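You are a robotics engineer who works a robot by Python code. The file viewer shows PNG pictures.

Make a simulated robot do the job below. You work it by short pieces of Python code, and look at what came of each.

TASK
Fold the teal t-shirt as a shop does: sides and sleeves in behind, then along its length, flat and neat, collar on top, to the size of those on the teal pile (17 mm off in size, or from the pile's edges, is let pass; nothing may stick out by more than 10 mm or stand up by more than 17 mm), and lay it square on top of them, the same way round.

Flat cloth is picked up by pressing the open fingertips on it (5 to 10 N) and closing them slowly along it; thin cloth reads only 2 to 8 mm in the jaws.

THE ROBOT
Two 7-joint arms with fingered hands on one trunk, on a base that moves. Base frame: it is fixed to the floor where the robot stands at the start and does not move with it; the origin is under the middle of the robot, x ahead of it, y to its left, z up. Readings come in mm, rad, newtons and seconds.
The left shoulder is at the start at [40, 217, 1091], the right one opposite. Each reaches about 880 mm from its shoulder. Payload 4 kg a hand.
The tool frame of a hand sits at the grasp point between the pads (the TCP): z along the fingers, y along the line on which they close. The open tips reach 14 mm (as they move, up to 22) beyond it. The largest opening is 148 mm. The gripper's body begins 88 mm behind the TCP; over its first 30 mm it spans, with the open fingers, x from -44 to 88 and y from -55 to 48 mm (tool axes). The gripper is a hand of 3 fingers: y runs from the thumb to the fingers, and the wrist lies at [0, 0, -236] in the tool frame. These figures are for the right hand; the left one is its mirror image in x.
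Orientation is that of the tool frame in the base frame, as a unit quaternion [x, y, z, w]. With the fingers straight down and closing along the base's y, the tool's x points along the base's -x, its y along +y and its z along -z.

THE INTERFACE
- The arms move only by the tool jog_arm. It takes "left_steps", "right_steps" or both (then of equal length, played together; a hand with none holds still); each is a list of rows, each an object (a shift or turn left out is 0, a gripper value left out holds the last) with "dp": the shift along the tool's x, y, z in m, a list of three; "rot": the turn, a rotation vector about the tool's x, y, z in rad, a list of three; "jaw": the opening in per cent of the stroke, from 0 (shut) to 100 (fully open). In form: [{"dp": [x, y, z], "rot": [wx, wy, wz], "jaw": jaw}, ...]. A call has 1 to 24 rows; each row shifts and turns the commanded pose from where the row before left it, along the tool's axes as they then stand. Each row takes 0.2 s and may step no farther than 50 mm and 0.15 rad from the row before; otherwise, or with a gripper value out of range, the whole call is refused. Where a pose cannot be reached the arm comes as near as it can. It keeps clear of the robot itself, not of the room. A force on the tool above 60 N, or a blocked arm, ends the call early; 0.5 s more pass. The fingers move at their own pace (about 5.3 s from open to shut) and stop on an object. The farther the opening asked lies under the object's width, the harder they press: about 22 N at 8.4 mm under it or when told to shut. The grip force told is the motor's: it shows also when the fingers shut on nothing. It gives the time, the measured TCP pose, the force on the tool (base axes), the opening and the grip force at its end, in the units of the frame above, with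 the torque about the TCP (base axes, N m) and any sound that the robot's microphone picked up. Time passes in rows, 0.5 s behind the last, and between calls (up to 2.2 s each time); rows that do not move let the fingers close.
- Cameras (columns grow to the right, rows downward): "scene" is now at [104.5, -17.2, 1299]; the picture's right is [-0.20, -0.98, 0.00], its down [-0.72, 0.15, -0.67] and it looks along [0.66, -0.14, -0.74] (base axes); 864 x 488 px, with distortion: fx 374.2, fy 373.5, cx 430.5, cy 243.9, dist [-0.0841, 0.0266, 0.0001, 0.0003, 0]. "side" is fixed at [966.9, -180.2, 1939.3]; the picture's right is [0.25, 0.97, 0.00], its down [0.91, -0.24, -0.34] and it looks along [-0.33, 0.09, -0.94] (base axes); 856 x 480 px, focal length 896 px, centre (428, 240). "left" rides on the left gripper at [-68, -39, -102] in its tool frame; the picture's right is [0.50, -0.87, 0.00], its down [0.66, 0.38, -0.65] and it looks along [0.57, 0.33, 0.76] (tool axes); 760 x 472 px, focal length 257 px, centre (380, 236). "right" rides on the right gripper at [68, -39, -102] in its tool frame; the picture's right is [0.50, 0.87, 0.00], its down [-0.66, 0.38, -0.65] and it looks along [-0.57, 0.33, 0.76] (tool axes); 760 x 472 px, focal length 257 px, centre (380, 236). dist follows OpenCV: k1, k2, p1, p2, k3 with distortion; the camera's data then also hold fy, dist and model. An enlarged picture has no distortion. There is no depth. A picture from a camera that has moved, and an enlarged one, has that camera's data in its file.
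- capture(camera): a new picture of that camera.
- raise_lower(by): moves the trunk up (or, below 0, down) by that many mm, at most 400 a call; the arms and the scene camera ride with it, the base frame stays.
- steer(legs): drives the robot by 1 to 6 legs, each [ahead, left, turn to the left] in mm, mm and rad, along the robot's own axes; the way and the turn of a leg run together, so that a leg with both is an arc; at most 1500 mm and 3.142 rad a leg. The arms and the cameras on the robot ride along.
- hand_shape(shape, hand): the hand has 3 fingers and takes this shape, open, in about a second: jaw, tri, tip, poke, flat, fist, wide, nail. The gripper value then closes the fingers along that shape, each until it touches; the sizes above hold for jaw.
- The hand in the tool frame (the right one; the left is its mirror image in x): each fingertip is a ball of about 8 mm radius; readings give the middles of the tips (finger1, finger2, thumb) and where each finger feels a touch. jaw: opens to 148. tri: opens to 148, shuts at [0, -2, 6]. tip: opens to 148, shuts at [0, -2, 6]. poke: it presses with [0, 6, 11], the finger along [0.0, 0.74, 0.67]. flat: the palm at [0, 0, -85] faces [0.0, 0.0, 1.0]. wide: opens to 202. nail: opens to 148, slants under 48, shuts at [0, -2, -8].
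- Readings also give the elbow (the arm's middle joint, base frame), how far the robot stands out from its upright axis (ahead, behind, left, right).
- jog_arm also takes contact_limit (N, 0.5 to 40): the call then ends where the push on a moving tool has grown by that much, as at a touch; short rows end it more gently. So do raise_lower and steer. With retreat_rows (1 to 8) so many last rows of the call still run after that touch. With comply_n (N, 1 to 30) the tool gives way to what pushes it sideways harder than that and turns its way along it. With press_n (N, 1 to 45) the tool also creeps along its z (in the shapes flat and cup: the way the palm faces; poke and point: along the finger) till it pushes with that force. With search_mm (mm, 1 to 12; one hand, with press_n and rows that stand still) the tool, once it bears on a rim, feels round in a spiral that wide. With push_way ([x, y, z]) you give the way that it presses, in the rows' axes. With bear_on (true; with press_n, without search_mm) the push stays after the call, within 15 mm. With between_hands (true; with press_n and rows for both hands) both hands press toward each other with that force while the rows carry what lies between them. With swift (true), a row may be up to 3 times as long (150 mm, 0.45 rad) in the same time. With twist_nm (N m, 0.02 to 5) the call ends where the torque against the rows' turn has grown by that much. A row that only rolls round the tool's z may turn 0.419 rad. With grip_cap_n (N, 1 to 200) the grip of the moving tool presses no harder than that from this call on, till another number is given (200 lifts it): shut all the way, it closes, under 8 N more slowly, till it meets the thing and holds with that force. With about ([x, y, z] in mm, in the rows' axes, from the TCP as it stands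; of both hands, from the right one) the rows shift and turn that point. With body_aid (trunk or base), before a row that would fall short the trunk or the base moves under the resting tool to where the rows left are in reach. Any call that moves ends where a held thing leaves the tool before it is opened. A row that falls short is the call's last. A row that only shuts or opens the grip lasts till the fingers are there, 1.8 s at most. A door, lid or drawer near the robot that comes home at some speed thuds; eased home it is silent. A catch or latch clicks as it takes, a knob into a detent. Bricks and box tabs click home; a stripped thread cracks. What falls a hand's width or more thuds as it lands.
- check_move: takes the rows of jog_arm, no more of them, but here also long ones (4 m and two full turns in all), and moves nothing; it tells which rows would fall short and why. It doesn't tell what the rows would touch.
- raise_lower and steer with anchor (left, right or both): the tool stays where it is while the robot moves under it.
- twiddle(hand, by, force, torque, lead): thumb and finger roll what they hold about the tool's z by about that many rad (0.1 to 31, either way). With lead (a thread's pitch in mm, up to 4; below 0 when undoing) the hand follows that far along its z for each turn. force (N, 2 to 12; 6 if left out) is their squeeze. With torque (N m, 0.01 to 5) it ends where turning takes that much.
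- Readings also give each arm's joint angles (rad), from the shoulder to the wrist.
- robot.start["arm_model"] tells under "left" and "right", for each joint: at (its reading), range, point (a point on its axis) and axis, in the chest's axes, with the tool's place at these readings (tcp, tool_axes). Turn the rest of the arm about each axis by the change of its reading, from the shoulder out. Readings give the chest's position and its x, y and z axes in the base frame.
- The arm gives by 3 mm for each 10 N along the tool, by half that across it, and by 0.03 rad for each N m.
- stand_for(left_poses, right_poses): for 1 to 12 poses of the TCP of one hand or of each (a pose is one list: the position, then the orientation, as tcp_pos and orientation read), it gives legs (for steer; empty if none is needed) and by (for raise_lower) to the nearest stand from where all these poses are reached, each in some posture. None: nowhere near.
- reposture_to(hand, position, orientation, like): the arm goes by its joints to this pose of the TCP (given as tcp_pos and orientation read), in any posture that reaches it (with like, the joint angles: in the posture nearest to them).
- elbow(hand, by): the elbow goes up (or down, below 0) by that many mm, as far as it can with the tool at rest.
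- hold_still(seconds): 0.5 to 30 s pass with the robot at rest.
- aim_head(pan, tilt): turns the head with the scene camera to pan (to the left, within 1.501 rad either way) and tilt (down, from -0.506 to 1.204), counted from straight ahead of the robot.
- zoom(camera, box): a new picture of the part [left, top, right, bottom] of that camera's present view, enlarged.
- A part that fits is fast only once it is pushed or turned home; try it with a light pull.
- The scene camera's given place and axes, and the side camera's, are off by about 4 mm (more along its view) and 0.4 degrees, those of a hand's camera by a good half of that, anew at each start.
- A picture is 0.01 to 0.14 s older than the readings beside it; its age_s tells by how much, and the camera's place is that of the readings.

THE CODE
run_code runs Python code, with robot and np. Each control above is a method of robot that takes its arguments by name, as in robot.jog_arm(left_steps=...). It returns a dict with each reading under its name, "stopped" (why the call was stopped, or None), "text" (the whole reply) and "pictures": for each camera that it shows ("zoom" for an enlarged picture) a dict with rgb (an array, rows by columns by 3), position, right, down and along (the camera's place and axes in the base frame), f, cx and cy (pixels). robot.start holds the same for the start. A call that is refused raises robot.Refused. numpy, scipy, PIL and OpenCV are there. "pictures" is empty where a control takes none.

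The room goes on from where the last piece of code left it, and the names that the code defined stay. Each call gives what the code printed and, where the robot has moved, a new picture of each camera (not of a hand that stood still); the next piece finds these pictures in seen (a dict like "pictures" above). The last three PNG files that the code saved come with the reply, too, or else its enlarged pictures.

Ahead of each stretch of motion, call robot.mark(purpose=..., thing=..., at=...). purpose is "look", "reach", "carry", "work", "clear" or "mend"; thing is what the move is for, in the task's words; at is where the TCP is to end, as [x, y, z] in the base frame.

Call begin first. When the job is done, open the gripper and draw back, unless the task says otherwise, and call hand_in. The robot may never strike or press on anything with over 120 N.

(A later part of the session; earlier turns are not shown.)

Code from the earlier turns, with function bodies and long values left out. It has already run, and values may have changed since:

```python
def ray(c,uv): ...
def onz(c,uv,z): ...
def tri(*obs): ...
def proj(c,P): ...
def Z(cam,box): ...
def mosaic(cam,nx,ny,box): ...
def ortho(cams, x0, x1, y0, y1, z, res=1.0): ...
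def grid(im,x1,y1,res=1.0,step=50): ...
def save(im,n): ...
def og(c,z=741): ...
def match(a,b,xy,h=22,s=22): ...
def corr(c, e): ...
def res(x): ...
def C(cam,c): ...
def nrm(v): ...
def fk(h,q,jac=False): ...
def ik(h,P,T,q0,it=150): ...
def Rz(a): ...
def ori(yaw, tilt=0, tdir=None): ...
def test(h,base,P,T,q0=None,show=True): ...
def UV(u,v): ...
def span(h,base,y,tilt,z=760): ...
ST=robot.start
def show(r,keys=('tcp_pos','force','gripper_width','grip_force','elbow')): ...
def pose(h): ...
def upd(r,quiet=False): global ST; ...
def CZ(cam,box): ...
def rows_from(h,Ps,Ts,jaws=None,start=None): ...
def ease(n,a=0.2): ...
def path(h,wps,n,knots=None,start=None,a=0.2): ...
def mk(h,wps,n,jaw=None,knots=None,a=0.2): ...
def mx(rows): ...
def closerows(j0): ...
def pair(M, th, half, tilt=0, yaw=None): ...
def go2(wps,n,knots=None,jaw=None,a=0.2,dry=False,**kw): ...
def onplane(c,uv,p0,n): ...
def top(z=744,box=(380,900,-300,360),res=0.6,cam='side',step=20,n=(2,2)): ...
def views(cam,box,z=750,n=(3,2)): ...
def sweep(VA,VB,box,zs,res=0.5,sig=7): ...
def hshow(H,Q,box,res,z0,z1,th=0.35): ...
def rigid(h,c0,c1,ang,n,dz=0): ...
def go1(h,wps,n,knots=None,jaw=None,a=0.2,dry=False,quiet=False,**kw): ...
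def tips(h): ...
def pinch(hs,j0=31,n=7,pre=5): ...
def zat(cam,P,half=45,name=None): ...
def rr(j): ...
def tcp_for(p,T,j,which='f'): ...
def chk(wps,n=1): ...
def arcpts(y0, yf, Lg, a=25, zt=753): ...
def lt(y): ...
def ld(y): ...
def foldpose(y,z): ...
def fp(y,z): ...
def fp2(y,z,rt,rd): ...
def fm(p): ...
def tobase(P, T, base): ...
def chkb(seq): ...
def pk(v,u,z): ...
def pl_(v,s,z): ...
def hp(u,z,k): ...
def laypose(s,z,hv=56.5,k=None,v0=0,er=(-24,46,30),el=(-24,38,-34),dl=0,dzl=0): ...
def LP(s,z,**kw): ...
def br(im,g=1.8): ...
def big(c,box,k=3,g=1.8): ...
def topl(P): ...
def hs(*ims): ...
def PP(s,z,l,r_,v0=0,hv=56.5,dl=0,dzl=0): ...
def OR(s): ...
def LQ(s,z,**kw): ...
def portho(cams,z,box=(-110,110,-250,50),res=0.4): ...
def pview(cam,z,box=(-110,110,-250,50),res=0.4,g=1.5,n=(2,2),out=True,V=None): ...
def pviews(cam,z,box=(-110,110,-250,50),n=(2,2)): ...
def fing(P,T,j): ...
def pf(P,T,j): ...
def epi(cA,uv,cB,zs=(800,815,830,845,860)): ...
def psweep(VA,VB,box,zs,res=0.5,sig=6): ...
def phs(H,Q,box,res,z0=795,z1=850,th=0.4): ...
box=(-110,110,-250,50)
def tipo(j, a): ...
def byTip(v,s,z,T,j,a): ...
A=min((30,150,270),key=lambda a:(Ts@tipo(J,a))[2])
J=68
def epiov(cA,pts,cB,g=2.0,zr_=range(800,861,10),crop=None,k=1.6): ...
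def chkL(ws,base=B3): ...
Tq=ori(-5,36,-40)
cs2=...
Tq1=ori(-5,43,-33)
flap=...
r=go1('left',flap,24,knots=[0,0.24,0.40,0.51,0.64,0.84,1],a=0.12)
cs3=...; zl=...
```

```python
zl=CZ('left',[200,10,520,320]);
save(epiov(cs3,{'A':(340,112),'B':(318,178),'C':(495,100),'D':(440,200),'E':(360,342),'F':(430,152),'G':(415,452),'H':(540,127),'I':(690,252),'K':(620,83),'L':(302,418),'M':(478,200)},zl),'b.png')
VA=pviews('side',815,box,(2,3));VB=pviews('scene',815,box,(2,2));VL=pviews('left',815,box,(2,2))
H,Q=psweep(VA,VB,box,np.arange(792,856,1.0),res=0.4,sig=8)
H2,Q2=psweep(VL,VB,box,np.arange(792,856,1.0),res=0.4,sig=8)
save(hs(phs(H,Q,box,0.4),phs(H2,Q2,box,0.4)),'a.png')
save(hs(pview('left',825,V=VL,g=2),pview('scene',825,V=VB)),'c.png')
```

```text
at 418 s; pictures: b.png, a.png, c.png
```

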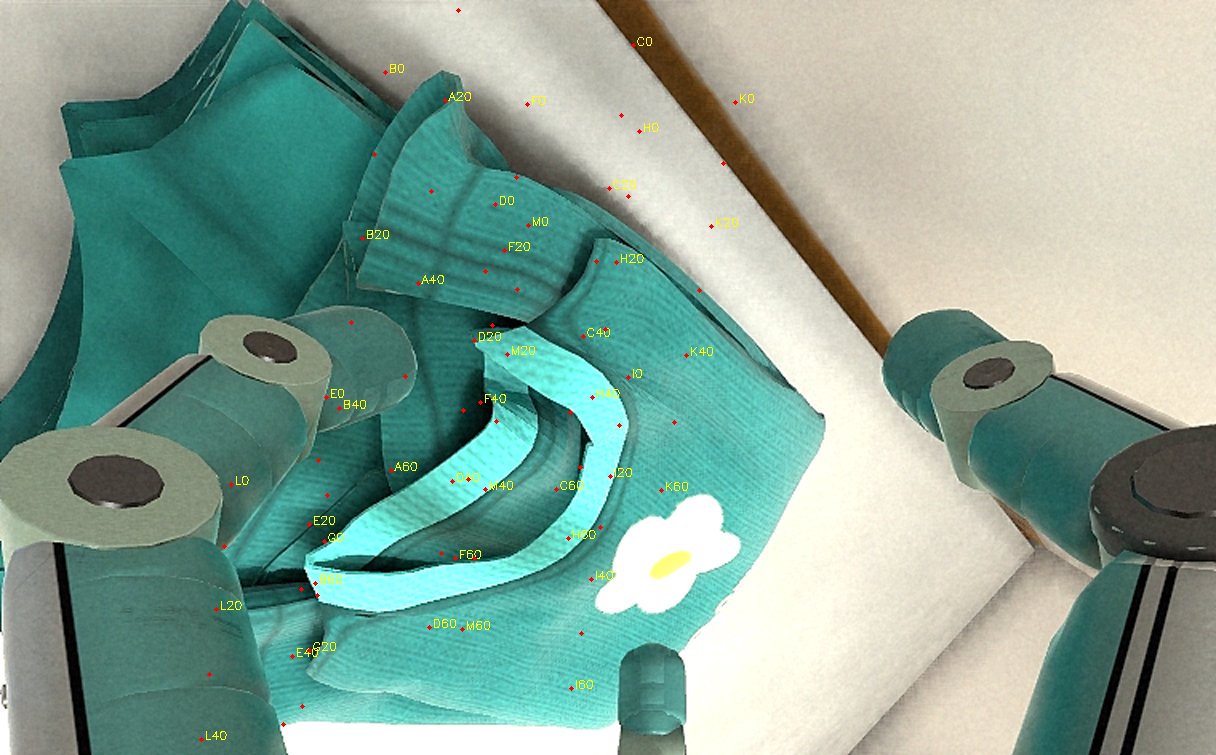

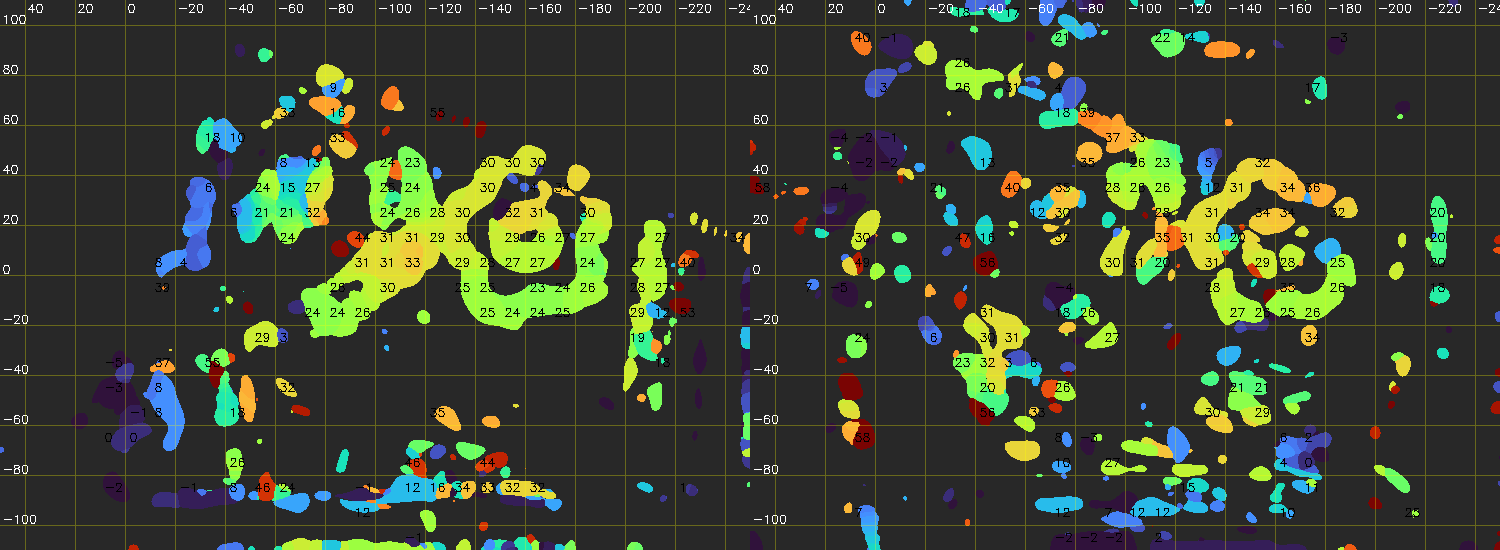

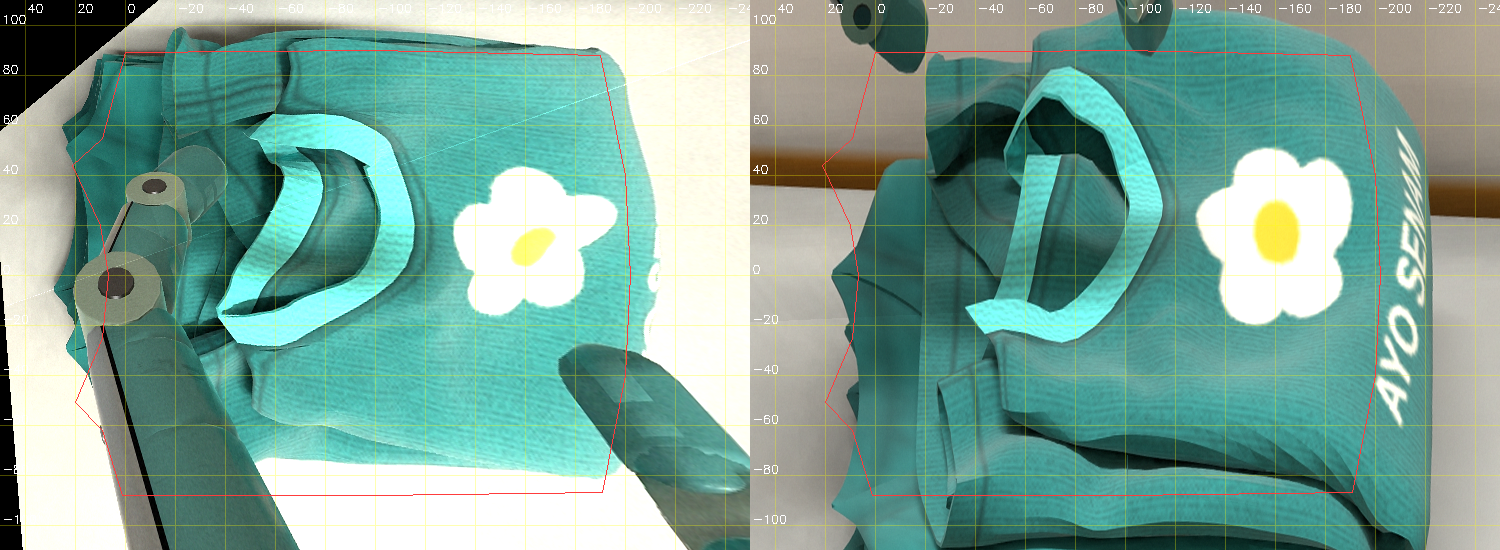

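```python
Tq2=ori(-10,36,-40)
w=[byTip(100,-6,848,Tq2,J,A),byTip(114,-26,819,Tq2,J,A),byTip(92,-28,822,Tq2,J,A),byTip(50,-29,822,ori(-12,32,-45),J,A),byTip(36,-14,858,ori(-15,28,-45),J,A)]
robot.mark(purpose='work',thing='teal t-shirt',at=[round(v) for v in w[3][0]])
r=go1('left',w,22,knots=[0,0.24,0.42,0.56,0.80,1],a=0.12)
if r:
    cs3=zat('scene',(925,345,825),70,'a.png')
    zl=CZ('left',[200,10,520,320]);save(br(zl['rgb'],2.0),'b.png')
```

```text
t 423.2 stopped None
  left tcp_pos=[957.2, 332.4, 887.2] force=[-0.9, -0.8, 1.2] gripper_width=103.8 grip_force=0.0 elbow=[626.0, 540.0, 1084.0] q [1.49, 1.29, -1.42, 1.18, -1.91, 1.35, -0.08]
  right tcp_pos=[583.4, -177.5, 915.1] force=[-0.2, -1.2, -1.3] gripper_width=36.3 grip_force=0.2 elbow=[227.0, -279.0, 1133.0] q [1.7, 0.39, -1.63, 1.63, -2.17, 1.45, 1.04]
  base [136.4, 219.5, -0.697] chest [142.3, 218.1, 1090.0] out [650.0, 280.0, 720.0, 390.0]
at 423 s; pictures: scene, left, side, a.png, b.png
```

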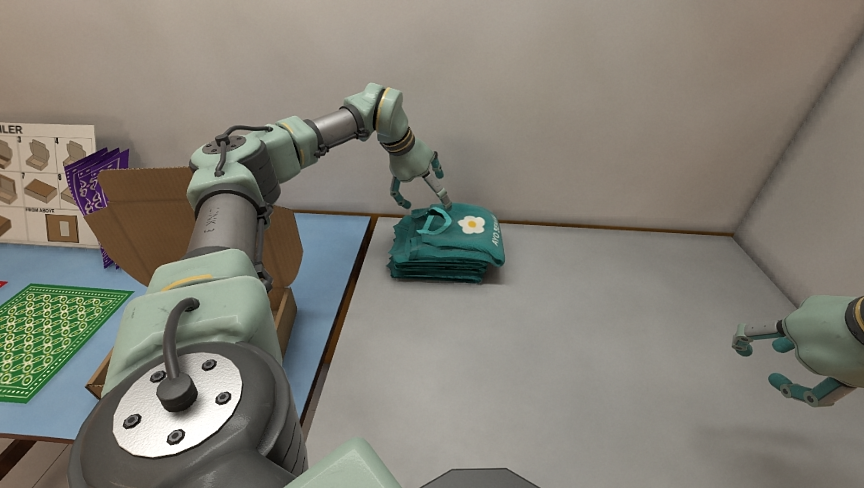

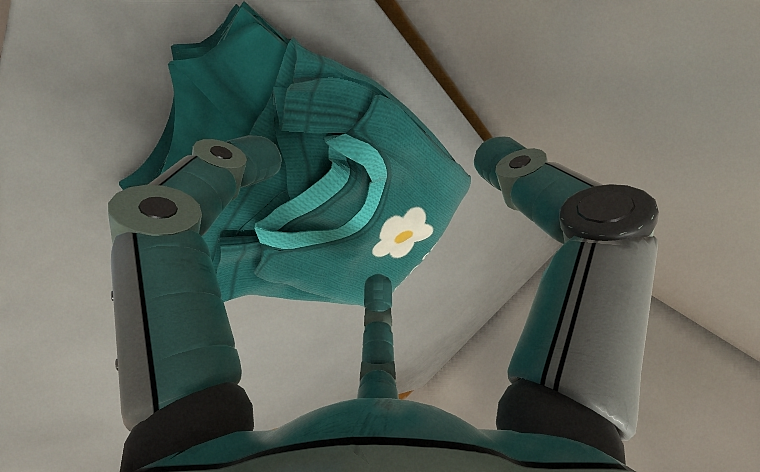

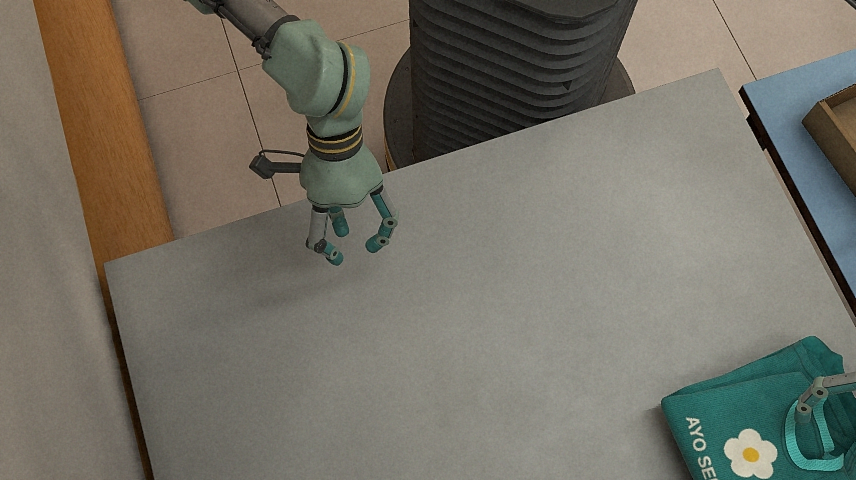

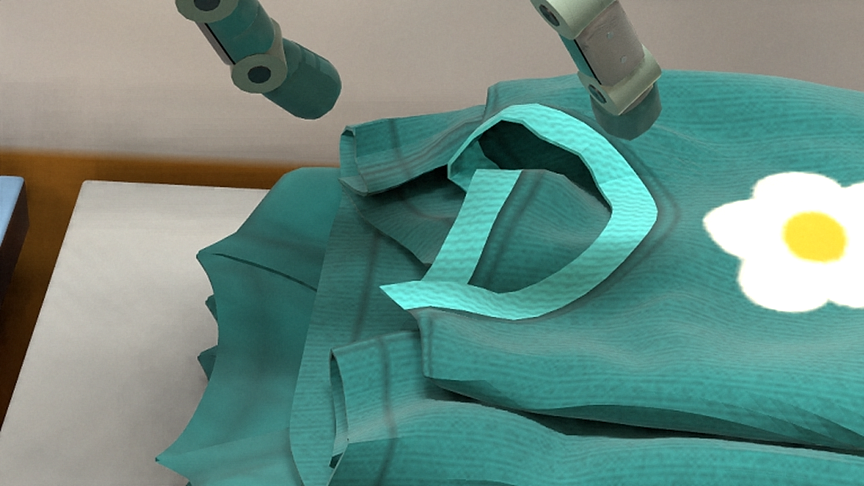

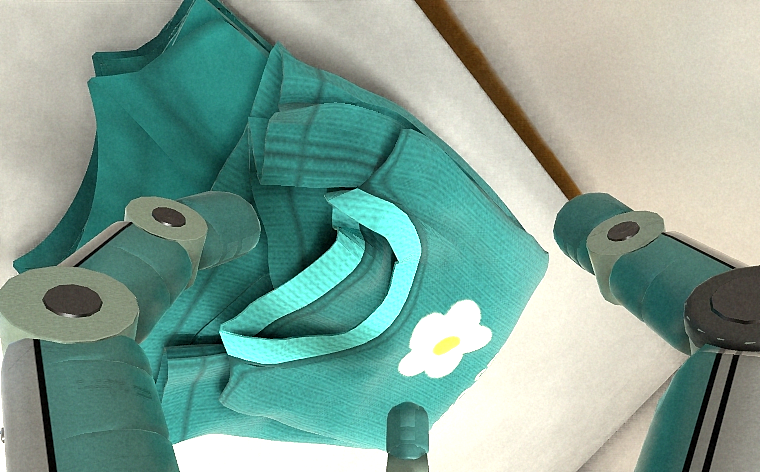

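```python
for nm,obs in [('near tip',((cs3,(381,287)),(zl,(221,324)))),('rib base',((cs3,(404,308)),(zl,(228,357)))),('near sh',((cs3,(425,376)),(zl,(223,402)))),('far tip',((cs3,(449,170)),(zl,(327,194)))),('far sh',((cs3,(490,88)),(zl,(402,130)))),('far hem',((cs3,(348,128)),(zl,(276,44)))),('near flap seam',((cs3,(332,351)),(zl,(166,348)))),('far seam',((cs3,(366,194)),(zl,(262,184)))),('flower',((cs3,(814,236)),(zl,(446,346))))]:
    p,e=tri(*obs);print(nm,e,topl(p))
for tl in (0,6,10,14):
    T=ori(-23,tl,-10)
    print(tl,chk([((pl_(-18,-46,850),T),pose('right')),((pl_(-18,-46,828),T),pose('right')),((pl_(-50,10,840),T),pose('right'))]).split('\n')[0][:150])
for tl in (8,12,16,20):
    T=ori(-23,tl,-10)
    print(tl,chk([((pl_(55,-50,850),T),pose('right')),((pl_(58,-50,828),T),pose('right')),((pl_(50,10,840),T),pose('right'))]).split('\n')[0][:150])
```

```text
near tip [0.0, 0.0] [-13.  -36.6 824.7]
rib base [0.3, 0.3] [-26.4 -44.2 827.7]
near sh [1.0, 1.0] [-53.5 -52.3 825.3]
far tip [0.1, 0.1] [ 54.4 -52.6 819.8]
far sh [0.2, 0.2] [ 90.2 -63.6 826.7]
far hem [1.1, 1.1] [ 87.6 -18.1 811.7]
near flap seam [0.4, 0.4] [-34.5 -23.8 817.8]
far seam [1.0, 1.0] [ 45.  -28.9 817. ]
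flower [0.3, 0.3] [  12.6 -159.7  828.2]
0 every row is in reach
6 every row is in reach
10 every row is in reach
14 every row is in reach
8 every row is in reach
12 every row is in reach
16 every row is in reach
20 every row is in reach
at 423 s; pictures: scene, side
```

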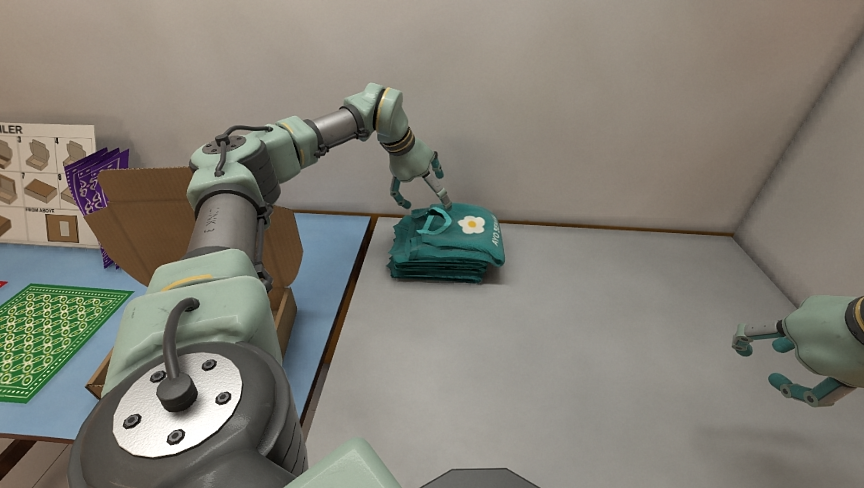

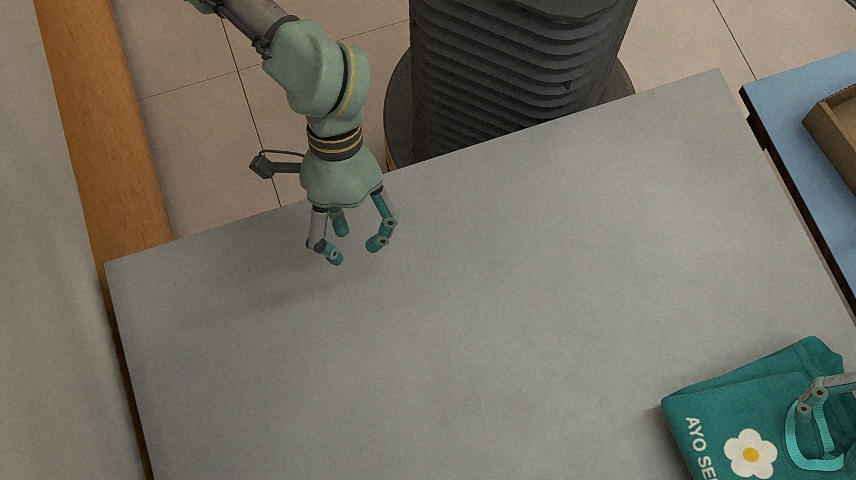

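```python
Tp=ori(-23,5,-150)
P0=tcp_for(pl_(-18,-46,838),Tp,17,'c')
robot.mark(purpose='reach',thing='teal t-shirt',at=[round(v) for v in P0-[0,0,12]])
r=go1('left',[(P0+[8,0,32],ori(-22,4,-60)),(P0,Tp)],15,knots=[0,0.7,1],jaw=17)
if r:
    r=upd(robot.jog_arm(left_steps=[{'dp':[0,0,0]}]*7,press_n=3))
    print([topl(p) for p in tips('left')])
    cs3=zat('scene',(905,350,825),55,'a.png')
    zl=CZ('left',[260,110,500,330]);save(br(zl['rgb'],2.0),'b.png')
```

```text
t 426.6 stopped None
  left tcp_pos=[898.7, 345.8, 844.0] force=[0.6, -0.3, 1.4] gripper_width=24.8 grip_force=0.0 elbow=[657.0, 468.0, 1094.0] q [1.6, 1.07, -1.66, 0.9, -2.06, 1.92, -0.51]
  right tcp_pos=[583.5, -177.6, 915.1] force=[-0.2, -1.1, -1.3] gripper_width=36.3 grip_force=0.0 elbow=[227.0, -279.0, 1133.0] q [1.7, 0.39, -1.63, 1.63, -2.18, 1.45, 1.04]
  base [136.4, 219.5, -0.697] chest [142.5, 217.7, 1090.0] out [650.0, 280.0, 700.0, 390.0]
t 428.2 stopped None
  left tcp_pos=[898.3, 345.8, 842.1] force=[0.5, -0.4, 1.3] gripper_width=24.8 grip_force=0.1 elbow=[656.0, 469.0, 1093.0] q [1.59, 1.07, -1.66, 0.9, -2.06, 1.91, -0.5]
  right tcp_pos=[583.4, -177.6, 915.1] force=[-0.2, -1.1, -1.1] gripper_width=36.3 grip_force=0.0 elbow=[227.0, -279.0, 1133.0] q [1.7, 0.39, -1.63, 1.63, -2.18, 1.45, 1.04]
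  base [136.4, 219.5, -0.697] chest [142.4, 217.8, 1090.0] out [650.0, 280.0, 700.0, 390.0]
[array([-17.9, -25.1, 835.2]), array([-35.7, -55.4, 837.3]), array([ -0.3, -56.3, 834.8])]
at 428 s; pictures: scene, left, side, a.png, b.png
```

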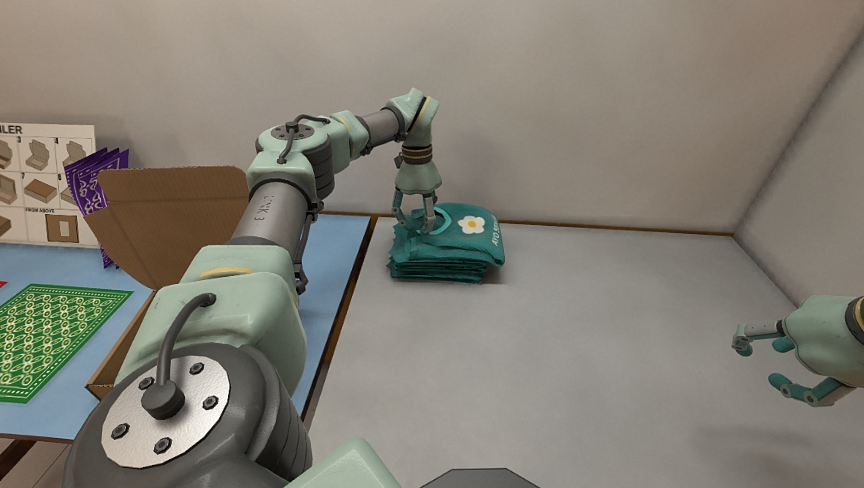

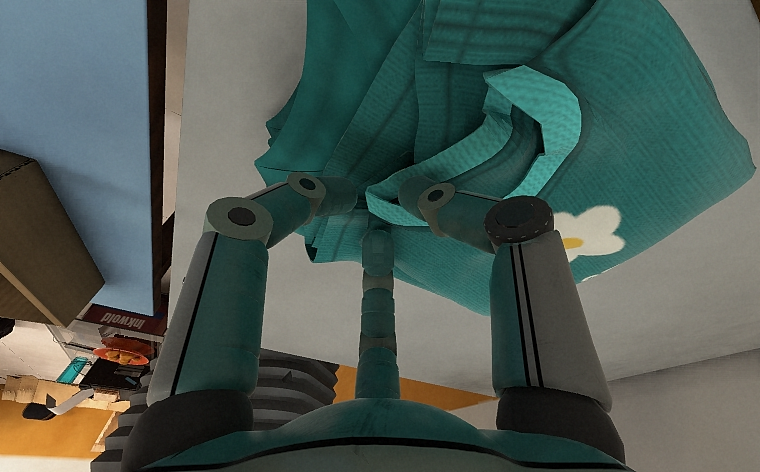

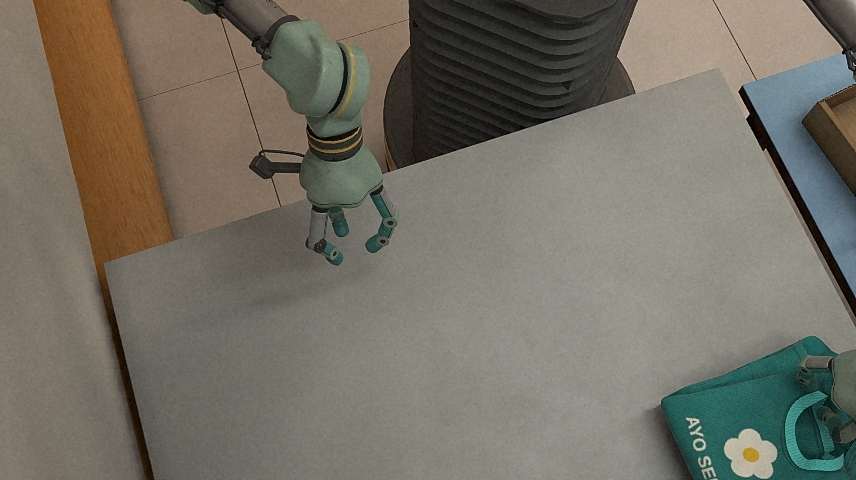

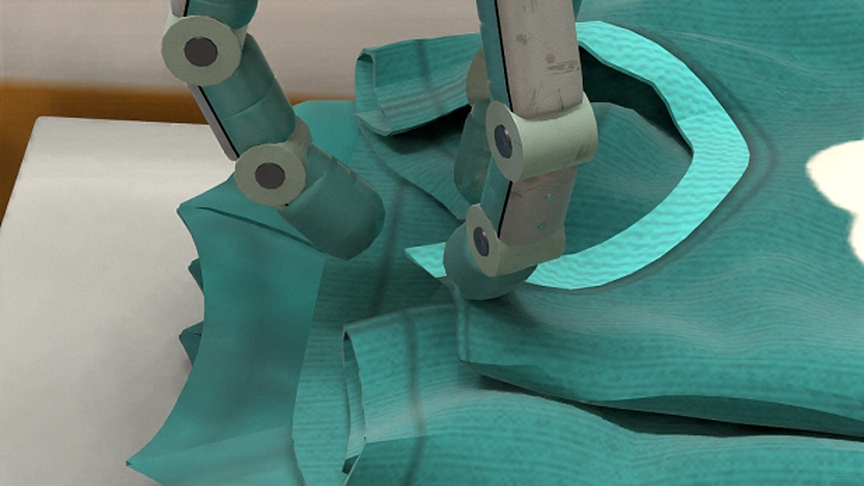

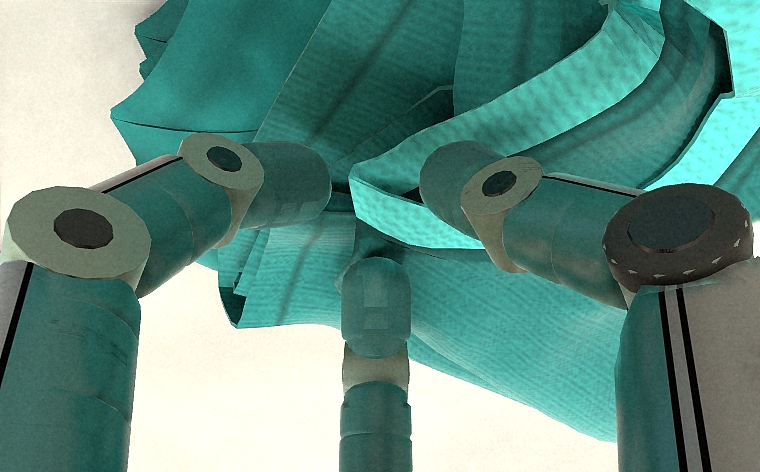

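```python
P,T=pose('left')
rows=rows_from('left',[P-[0,0,d] for d in (3,6,9,11.5,13.5)],[T]*5)
r=upd(robot.jog_arm(left_steps=rows,contact_limit=4))
print([topl(p) for p in tips('left')])
zl=CZ('left',[260,110,500,330]);save(br(zl['rgb'],2.0),'a.png')
r=upd(robot.jog_arm(left_steps=closerows(17)+[{'dp':[0,0,0],'jaw':0.0}]))
print([topl(p) for p in tips('left')],ST['left_fingertips'])
cs3=zat('scene',(905,350,825),55,'b.png')
zl=CZ('left',[260,110,500,330]);save(br(zl['rgb'],2.0),'c.png')
```

```text
t 429.7 stopped None
  left tcp_pos=[898.0, 345.6, 828.9] force=[0.4, 0.0, 0.9] gripper_width=24.8 grip_force=0.1 elbow=[657.0, 468.0, 1086.0] q [1.56, 1.07, -1.65, 0.9, -2.04, 1.87, -0.48]
  right tcp_pos=[583.4, -177.6, 915.1] force=[-0.4, -1.1, -1.0] gripper_width=36.3 grip_force=0.1 elbow=[227.0, -279.0, 1133.0] q [1.7, 0.39, -1.63, 1.63, -2.18, 1.45, 1.04]
  base [136.4, 219.5, -0.697] chest [142.4, 217.8, 1090.0] out [650.0, 280.0, 700.0, 390.0]
[array([-18.2, -25.3, 822. ]), array([-36. , -55.5, 824.1]), array([ -0.6, -56.4, 821.6])]
t 431.7 stopped None
  left tcp_pos=[897.9, 345.7, 828.5] force=[0.2, -0.2, 1.0] gripper_width=13.9 grip_force=22.1 elbow=[656.0, 468.0, 1086.0] q [1.56, 1.07, -1.65, 0.9, -2.04, 1.87, -0.48]
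  right tcp_pos=[583.4, -177.6, 915.1] force=[-0.1, -1.2, -1.2] gripper_width=36.3 grip_force=0.0 elbow=[227.0, -279.0, 1133.0] q [1.7, 0.39, -1.63, 1.63, -2.18, 1.45, 1.04]
  base [136.4, 219.5, -0.697] chest [142.4, 217.8, 1090.0] out [650.0, 280.0, 700.0, 390.0]
[array([-17.2, -39.3, 827.1]), array([-22.9, -48.4, 827.4]), array([-12.4, -49.2, 826. ])] [[-5.9, 2.1, 1.1], [4.8, 2.4, 1.6], [0.1, -7.1, 2.1]]
at 432 s; pictures: scene, left, side, a.png, b.png, c.png
```

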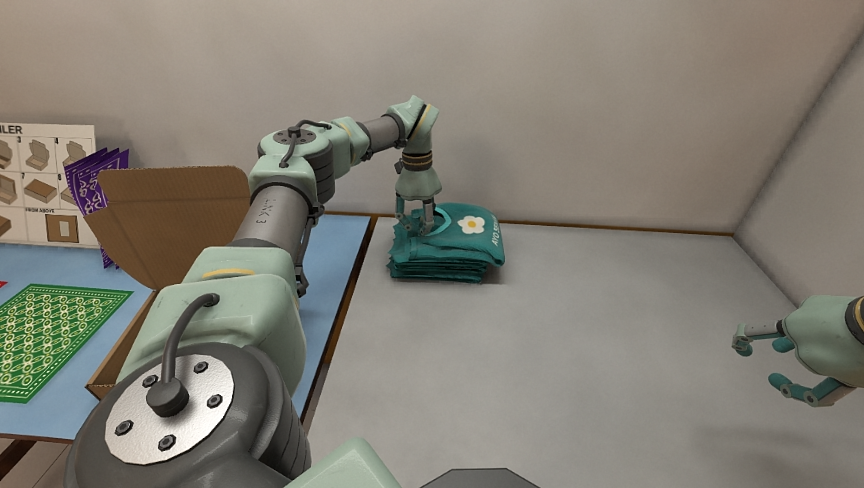

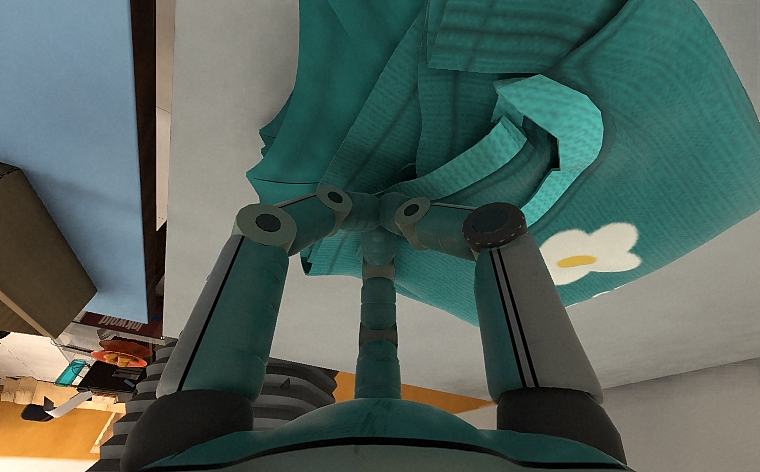

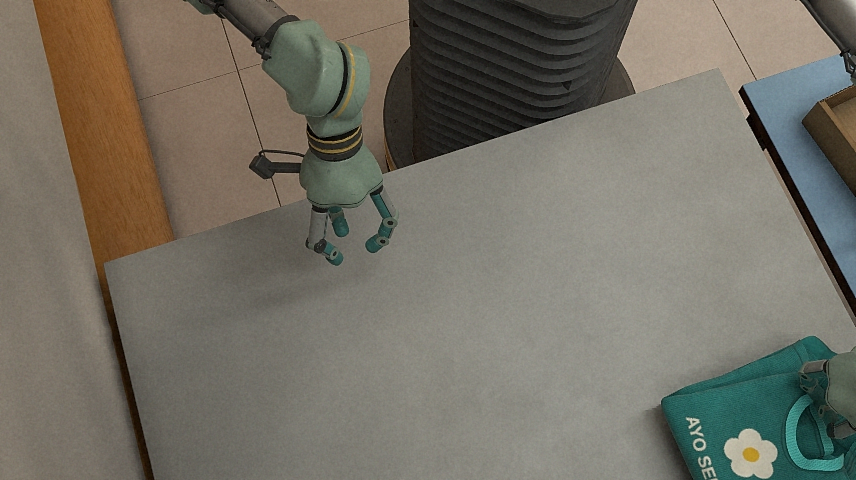

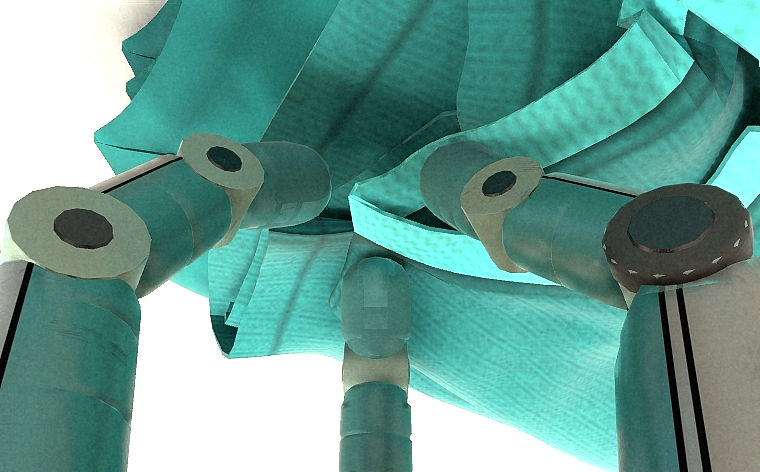

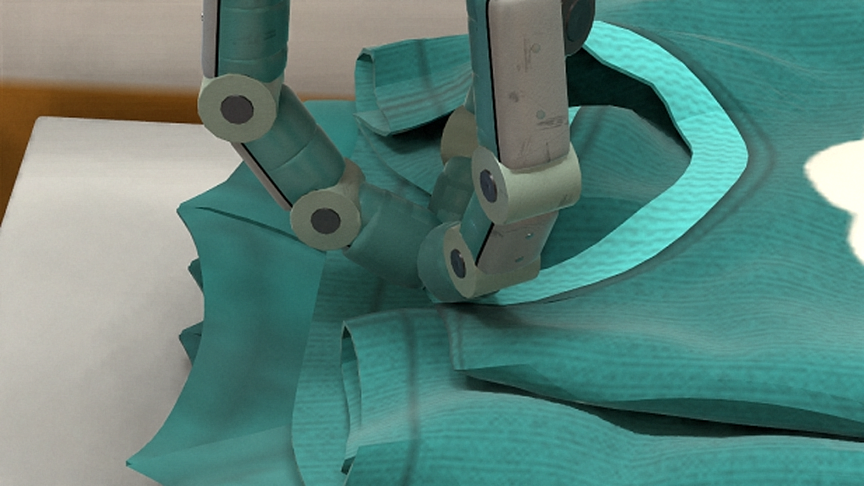

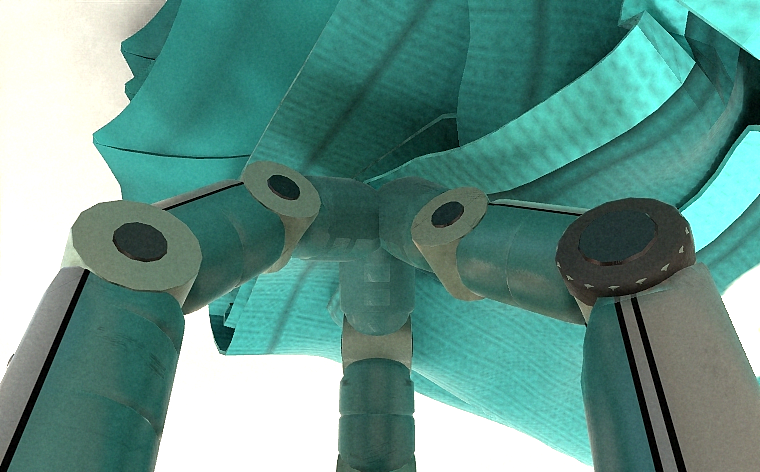

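```python
Te=ori(-28,33,-88)
robot.mark(purpose='mend',thing='teal t-shirt',at=[round(v) for v in pl_(-17,-52,835)])
w=[(pl_(-18,-40,846),ori(-25,12,-100)),(pl_(-17,-29,842),Te),(pl_(-17,-32,835.5),Te)]
for j in (22,): print([topl(pl_(-17,-52,835)+Te@tipo(j,a)) for a in (30,150,270)])
r=go1('left',w,11,knots=[0,0.4,0.8,1],jaw=22)
if r:
    print([topl(p) for p in tips('left')])
    cs3=zat('scene',(905,350,825),55,'a.png')
    zl=CZ('left',[260,110,500,330]);save(br(zl['rgb'],2.0),'b.png')
```

```text
[array([-38.9, -63.5, 836.5]), array([-15.5, -35.2, 816.9]), array([  2.5, -67.1, 836.5])]
t 434.3 stopped None
  left tcp_pos=[897.9, 359.4, 835.7] force=[-0.5, -1.0, 2.4] gripper_width=31.3 grip_force=0.0 elbow=[618.0, 552.0, 1064.0] q [1.3, 1.32, -1.37, 0.96, -1.48, 1.53, -0.71]
  right tcp_pos=[583.4, -177.6, 915.0] force=[-0.2, -1.1, -1.2] gripper_width=36.3 grip_force=0.0 elbow=[227.0, -279.0, 1133.0] q [1.7, 0.39, -1.63, 1.63, -2.17, 1.45, 1.04]
  base [136.4, 219.5, -0.697] chest [142.3, 218.3, 1090.0] out [650.0, 280.0, 740.0, 390.0]
[array([-14.8, -15.2, 818.1]), array([-38.7, -43.8, 837.7]), array([  2.4, -47.2, 837.5])]
at 434 s; pictures: scene, left, side, a.png, b.png
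```

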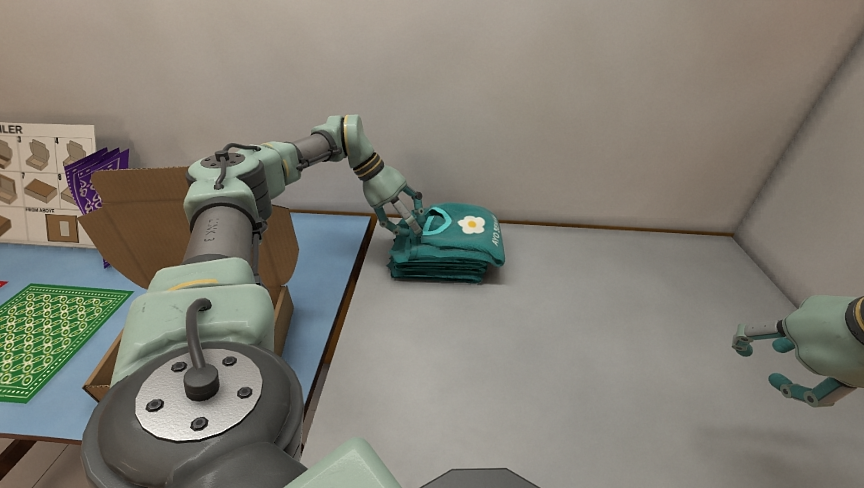

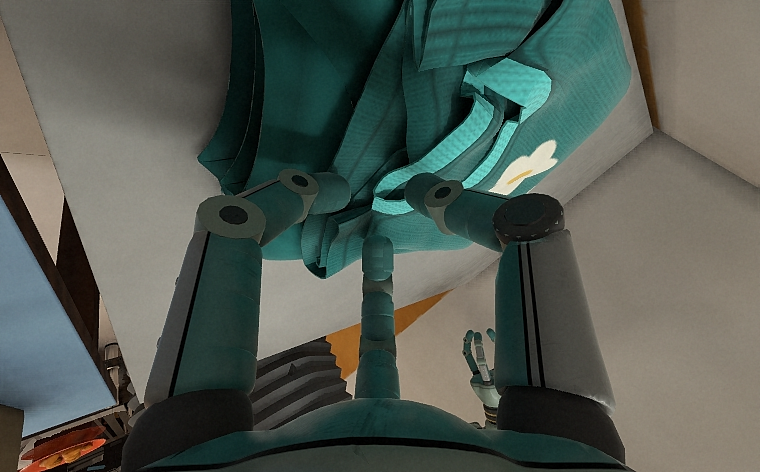

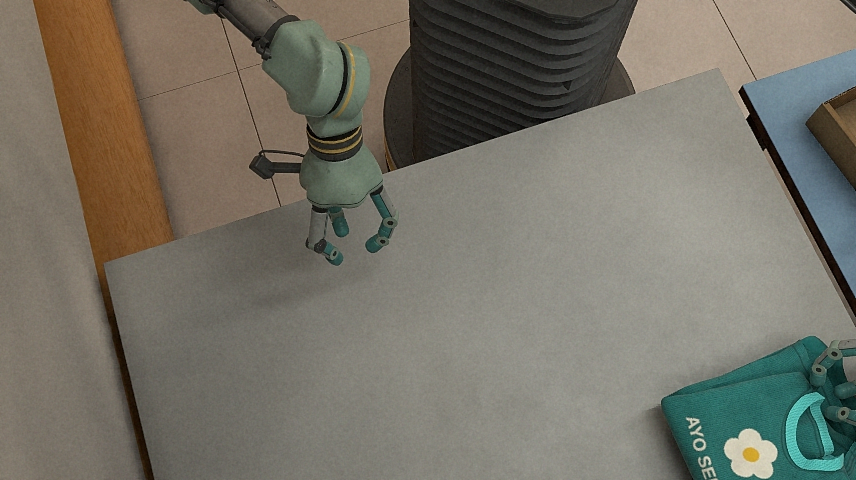

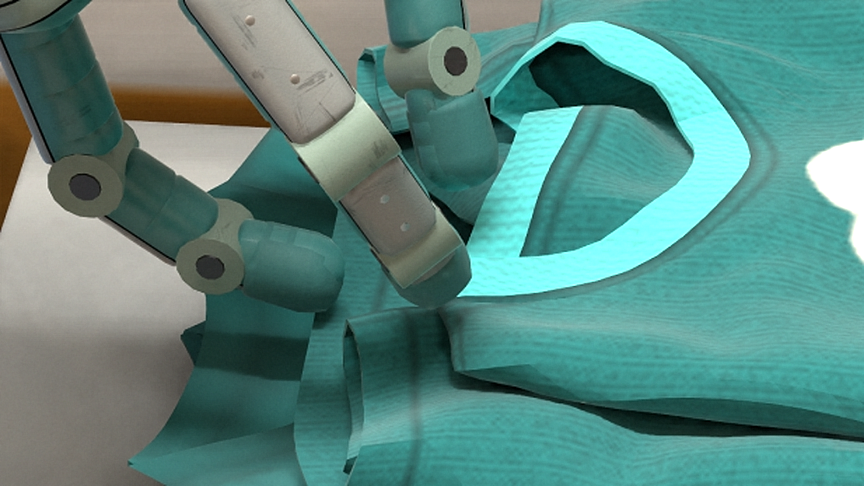

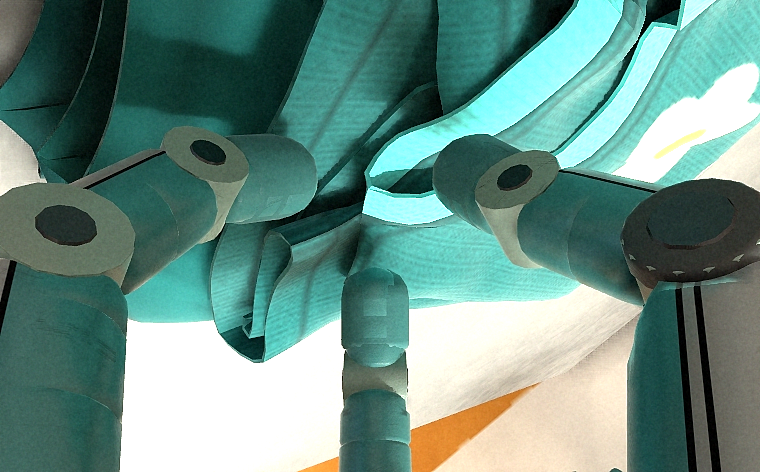

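```python
cd3=zat('side',(900,345,820),35,'a.png')
save(epiov(zl,{'T':(367,186),'B':(363,212),'K':(400,133),'H':(432,84),'S':(272,228)},cd3,g=1.5,zr_=range(800,841,5),k=1.3),'b.png')
```

```text
at 434 s; pictures: a.png, b.png
```

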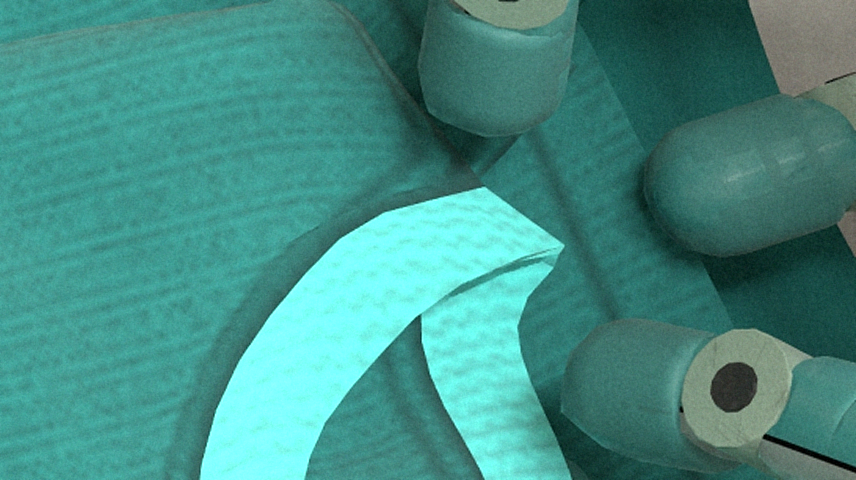

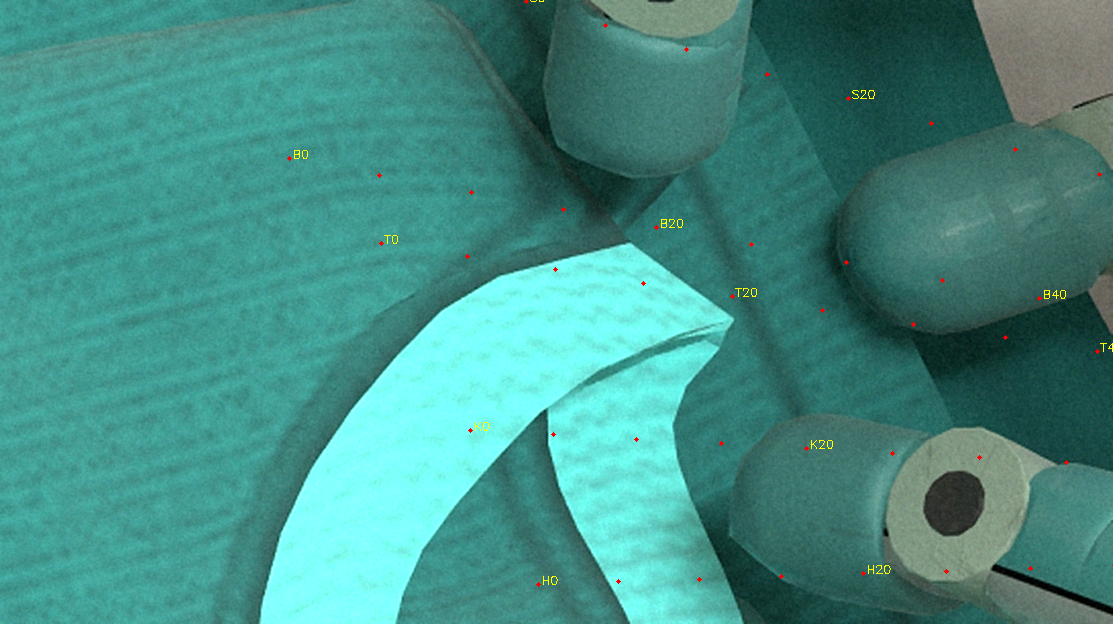

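```python
Te2=ori(-28,26,-88)
w=[(pl_(-17.5,-43,832),ori(-28,29,-88)),(pl_(-18,-49,829.7),Te2),(pl_(-18,-53,829.5),Te2)]
r=go1('left',w,6,jaw=22)
print([topl(p) for p in tips('left')])
zl=CZ('left',[260,110,500,330]);save(br(zl['rgb'],2.0),'a.png')
js=[19,16,13,10,6,0,0,0]
rows=rows_from('left',[pl_(-18,-53,829.5-min(3.5,0.8*(i+1))) for i in range(len(js))],[Te2]*len(js),js)
r=upd(robot.jog_arm(left_steps=rows))
print([topl(p) for p in tips('left')],ST['left_fingertips'])
cs3=zat('scene',(905,350,825),55,'b.png')
zl=CZ('left',[260,110,500,330]);save(br(zl['rgb'],2.0),'c.png')
```

```text
t 435.8 stopped None
  left tcp_pos=[898.6, 338.1, 829.7] force=[-0.4, -0.4, 1.8] gripper_width=31.3 grip_force=0.1 elbow=[627.0, 536.0, 1066.0] q [1.35, 1.27, -1.41, 1.03, -1.64, 1.54, -0.56]
  right tcp_pos=[583.4, -177.6, 915.1] force=[-0.4, -1.1, -1.1] gripper_width=36.3 grip_force=0.0 elbow=[227.0, -279.0, 1133.0] q [1.7, 0.39, -1.63, 1.63, -2.17, 1.45, 1.04]
  base [136.4, 219.5, -0.697] chest [142.3, 218.2, 1090.0] out [650.0, 280.0, 710.0, 390.0]
[array([-16.4, -34.6, 814.2]), array([-40.6, -65.1, 829.9]), array([  0.4, -68.6, 830. ])]
t 438.0 stopped None
  left tcp_pos=[898.9, 337.7, 825.9] force=[-0.4, -0.8, 2.1] gripper_width=16.7 grip_force=21.5 elbow=[628.0, 533.0, 1065.0] q [1.35, 1.26, -1.41, 1.01, -1.63, 1.54, -0.58]
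  right tcp_pos=[583.4, -177.6, 915.1] force=[-0.2, -1.1, -1.2] gripper_width=36.3 grip_force=0.0 elbow=[227.0, -279.0, 1133.0] q [1.7, 0.39, -1.63, 1.63, -2.17, 1.45, 1.04]
  base [136.4, 219.5, -0.697] chest [142.3, 218.1, 1090.0] out [650.0, 280.0, 720.0, 390.0]
[array([-16.2, -47.9, 821.9]), array([-25.9, -57.4, 826.3]), array([-10.2, -59.6, 825.8])] [[-6.8, 2.1, 1.0], [7.3, 4.2, 1.7], [-0.1, -9.8, 2.4]]
at 438 s; pictures: scene, left, side, a.png, b.png, c.png
```

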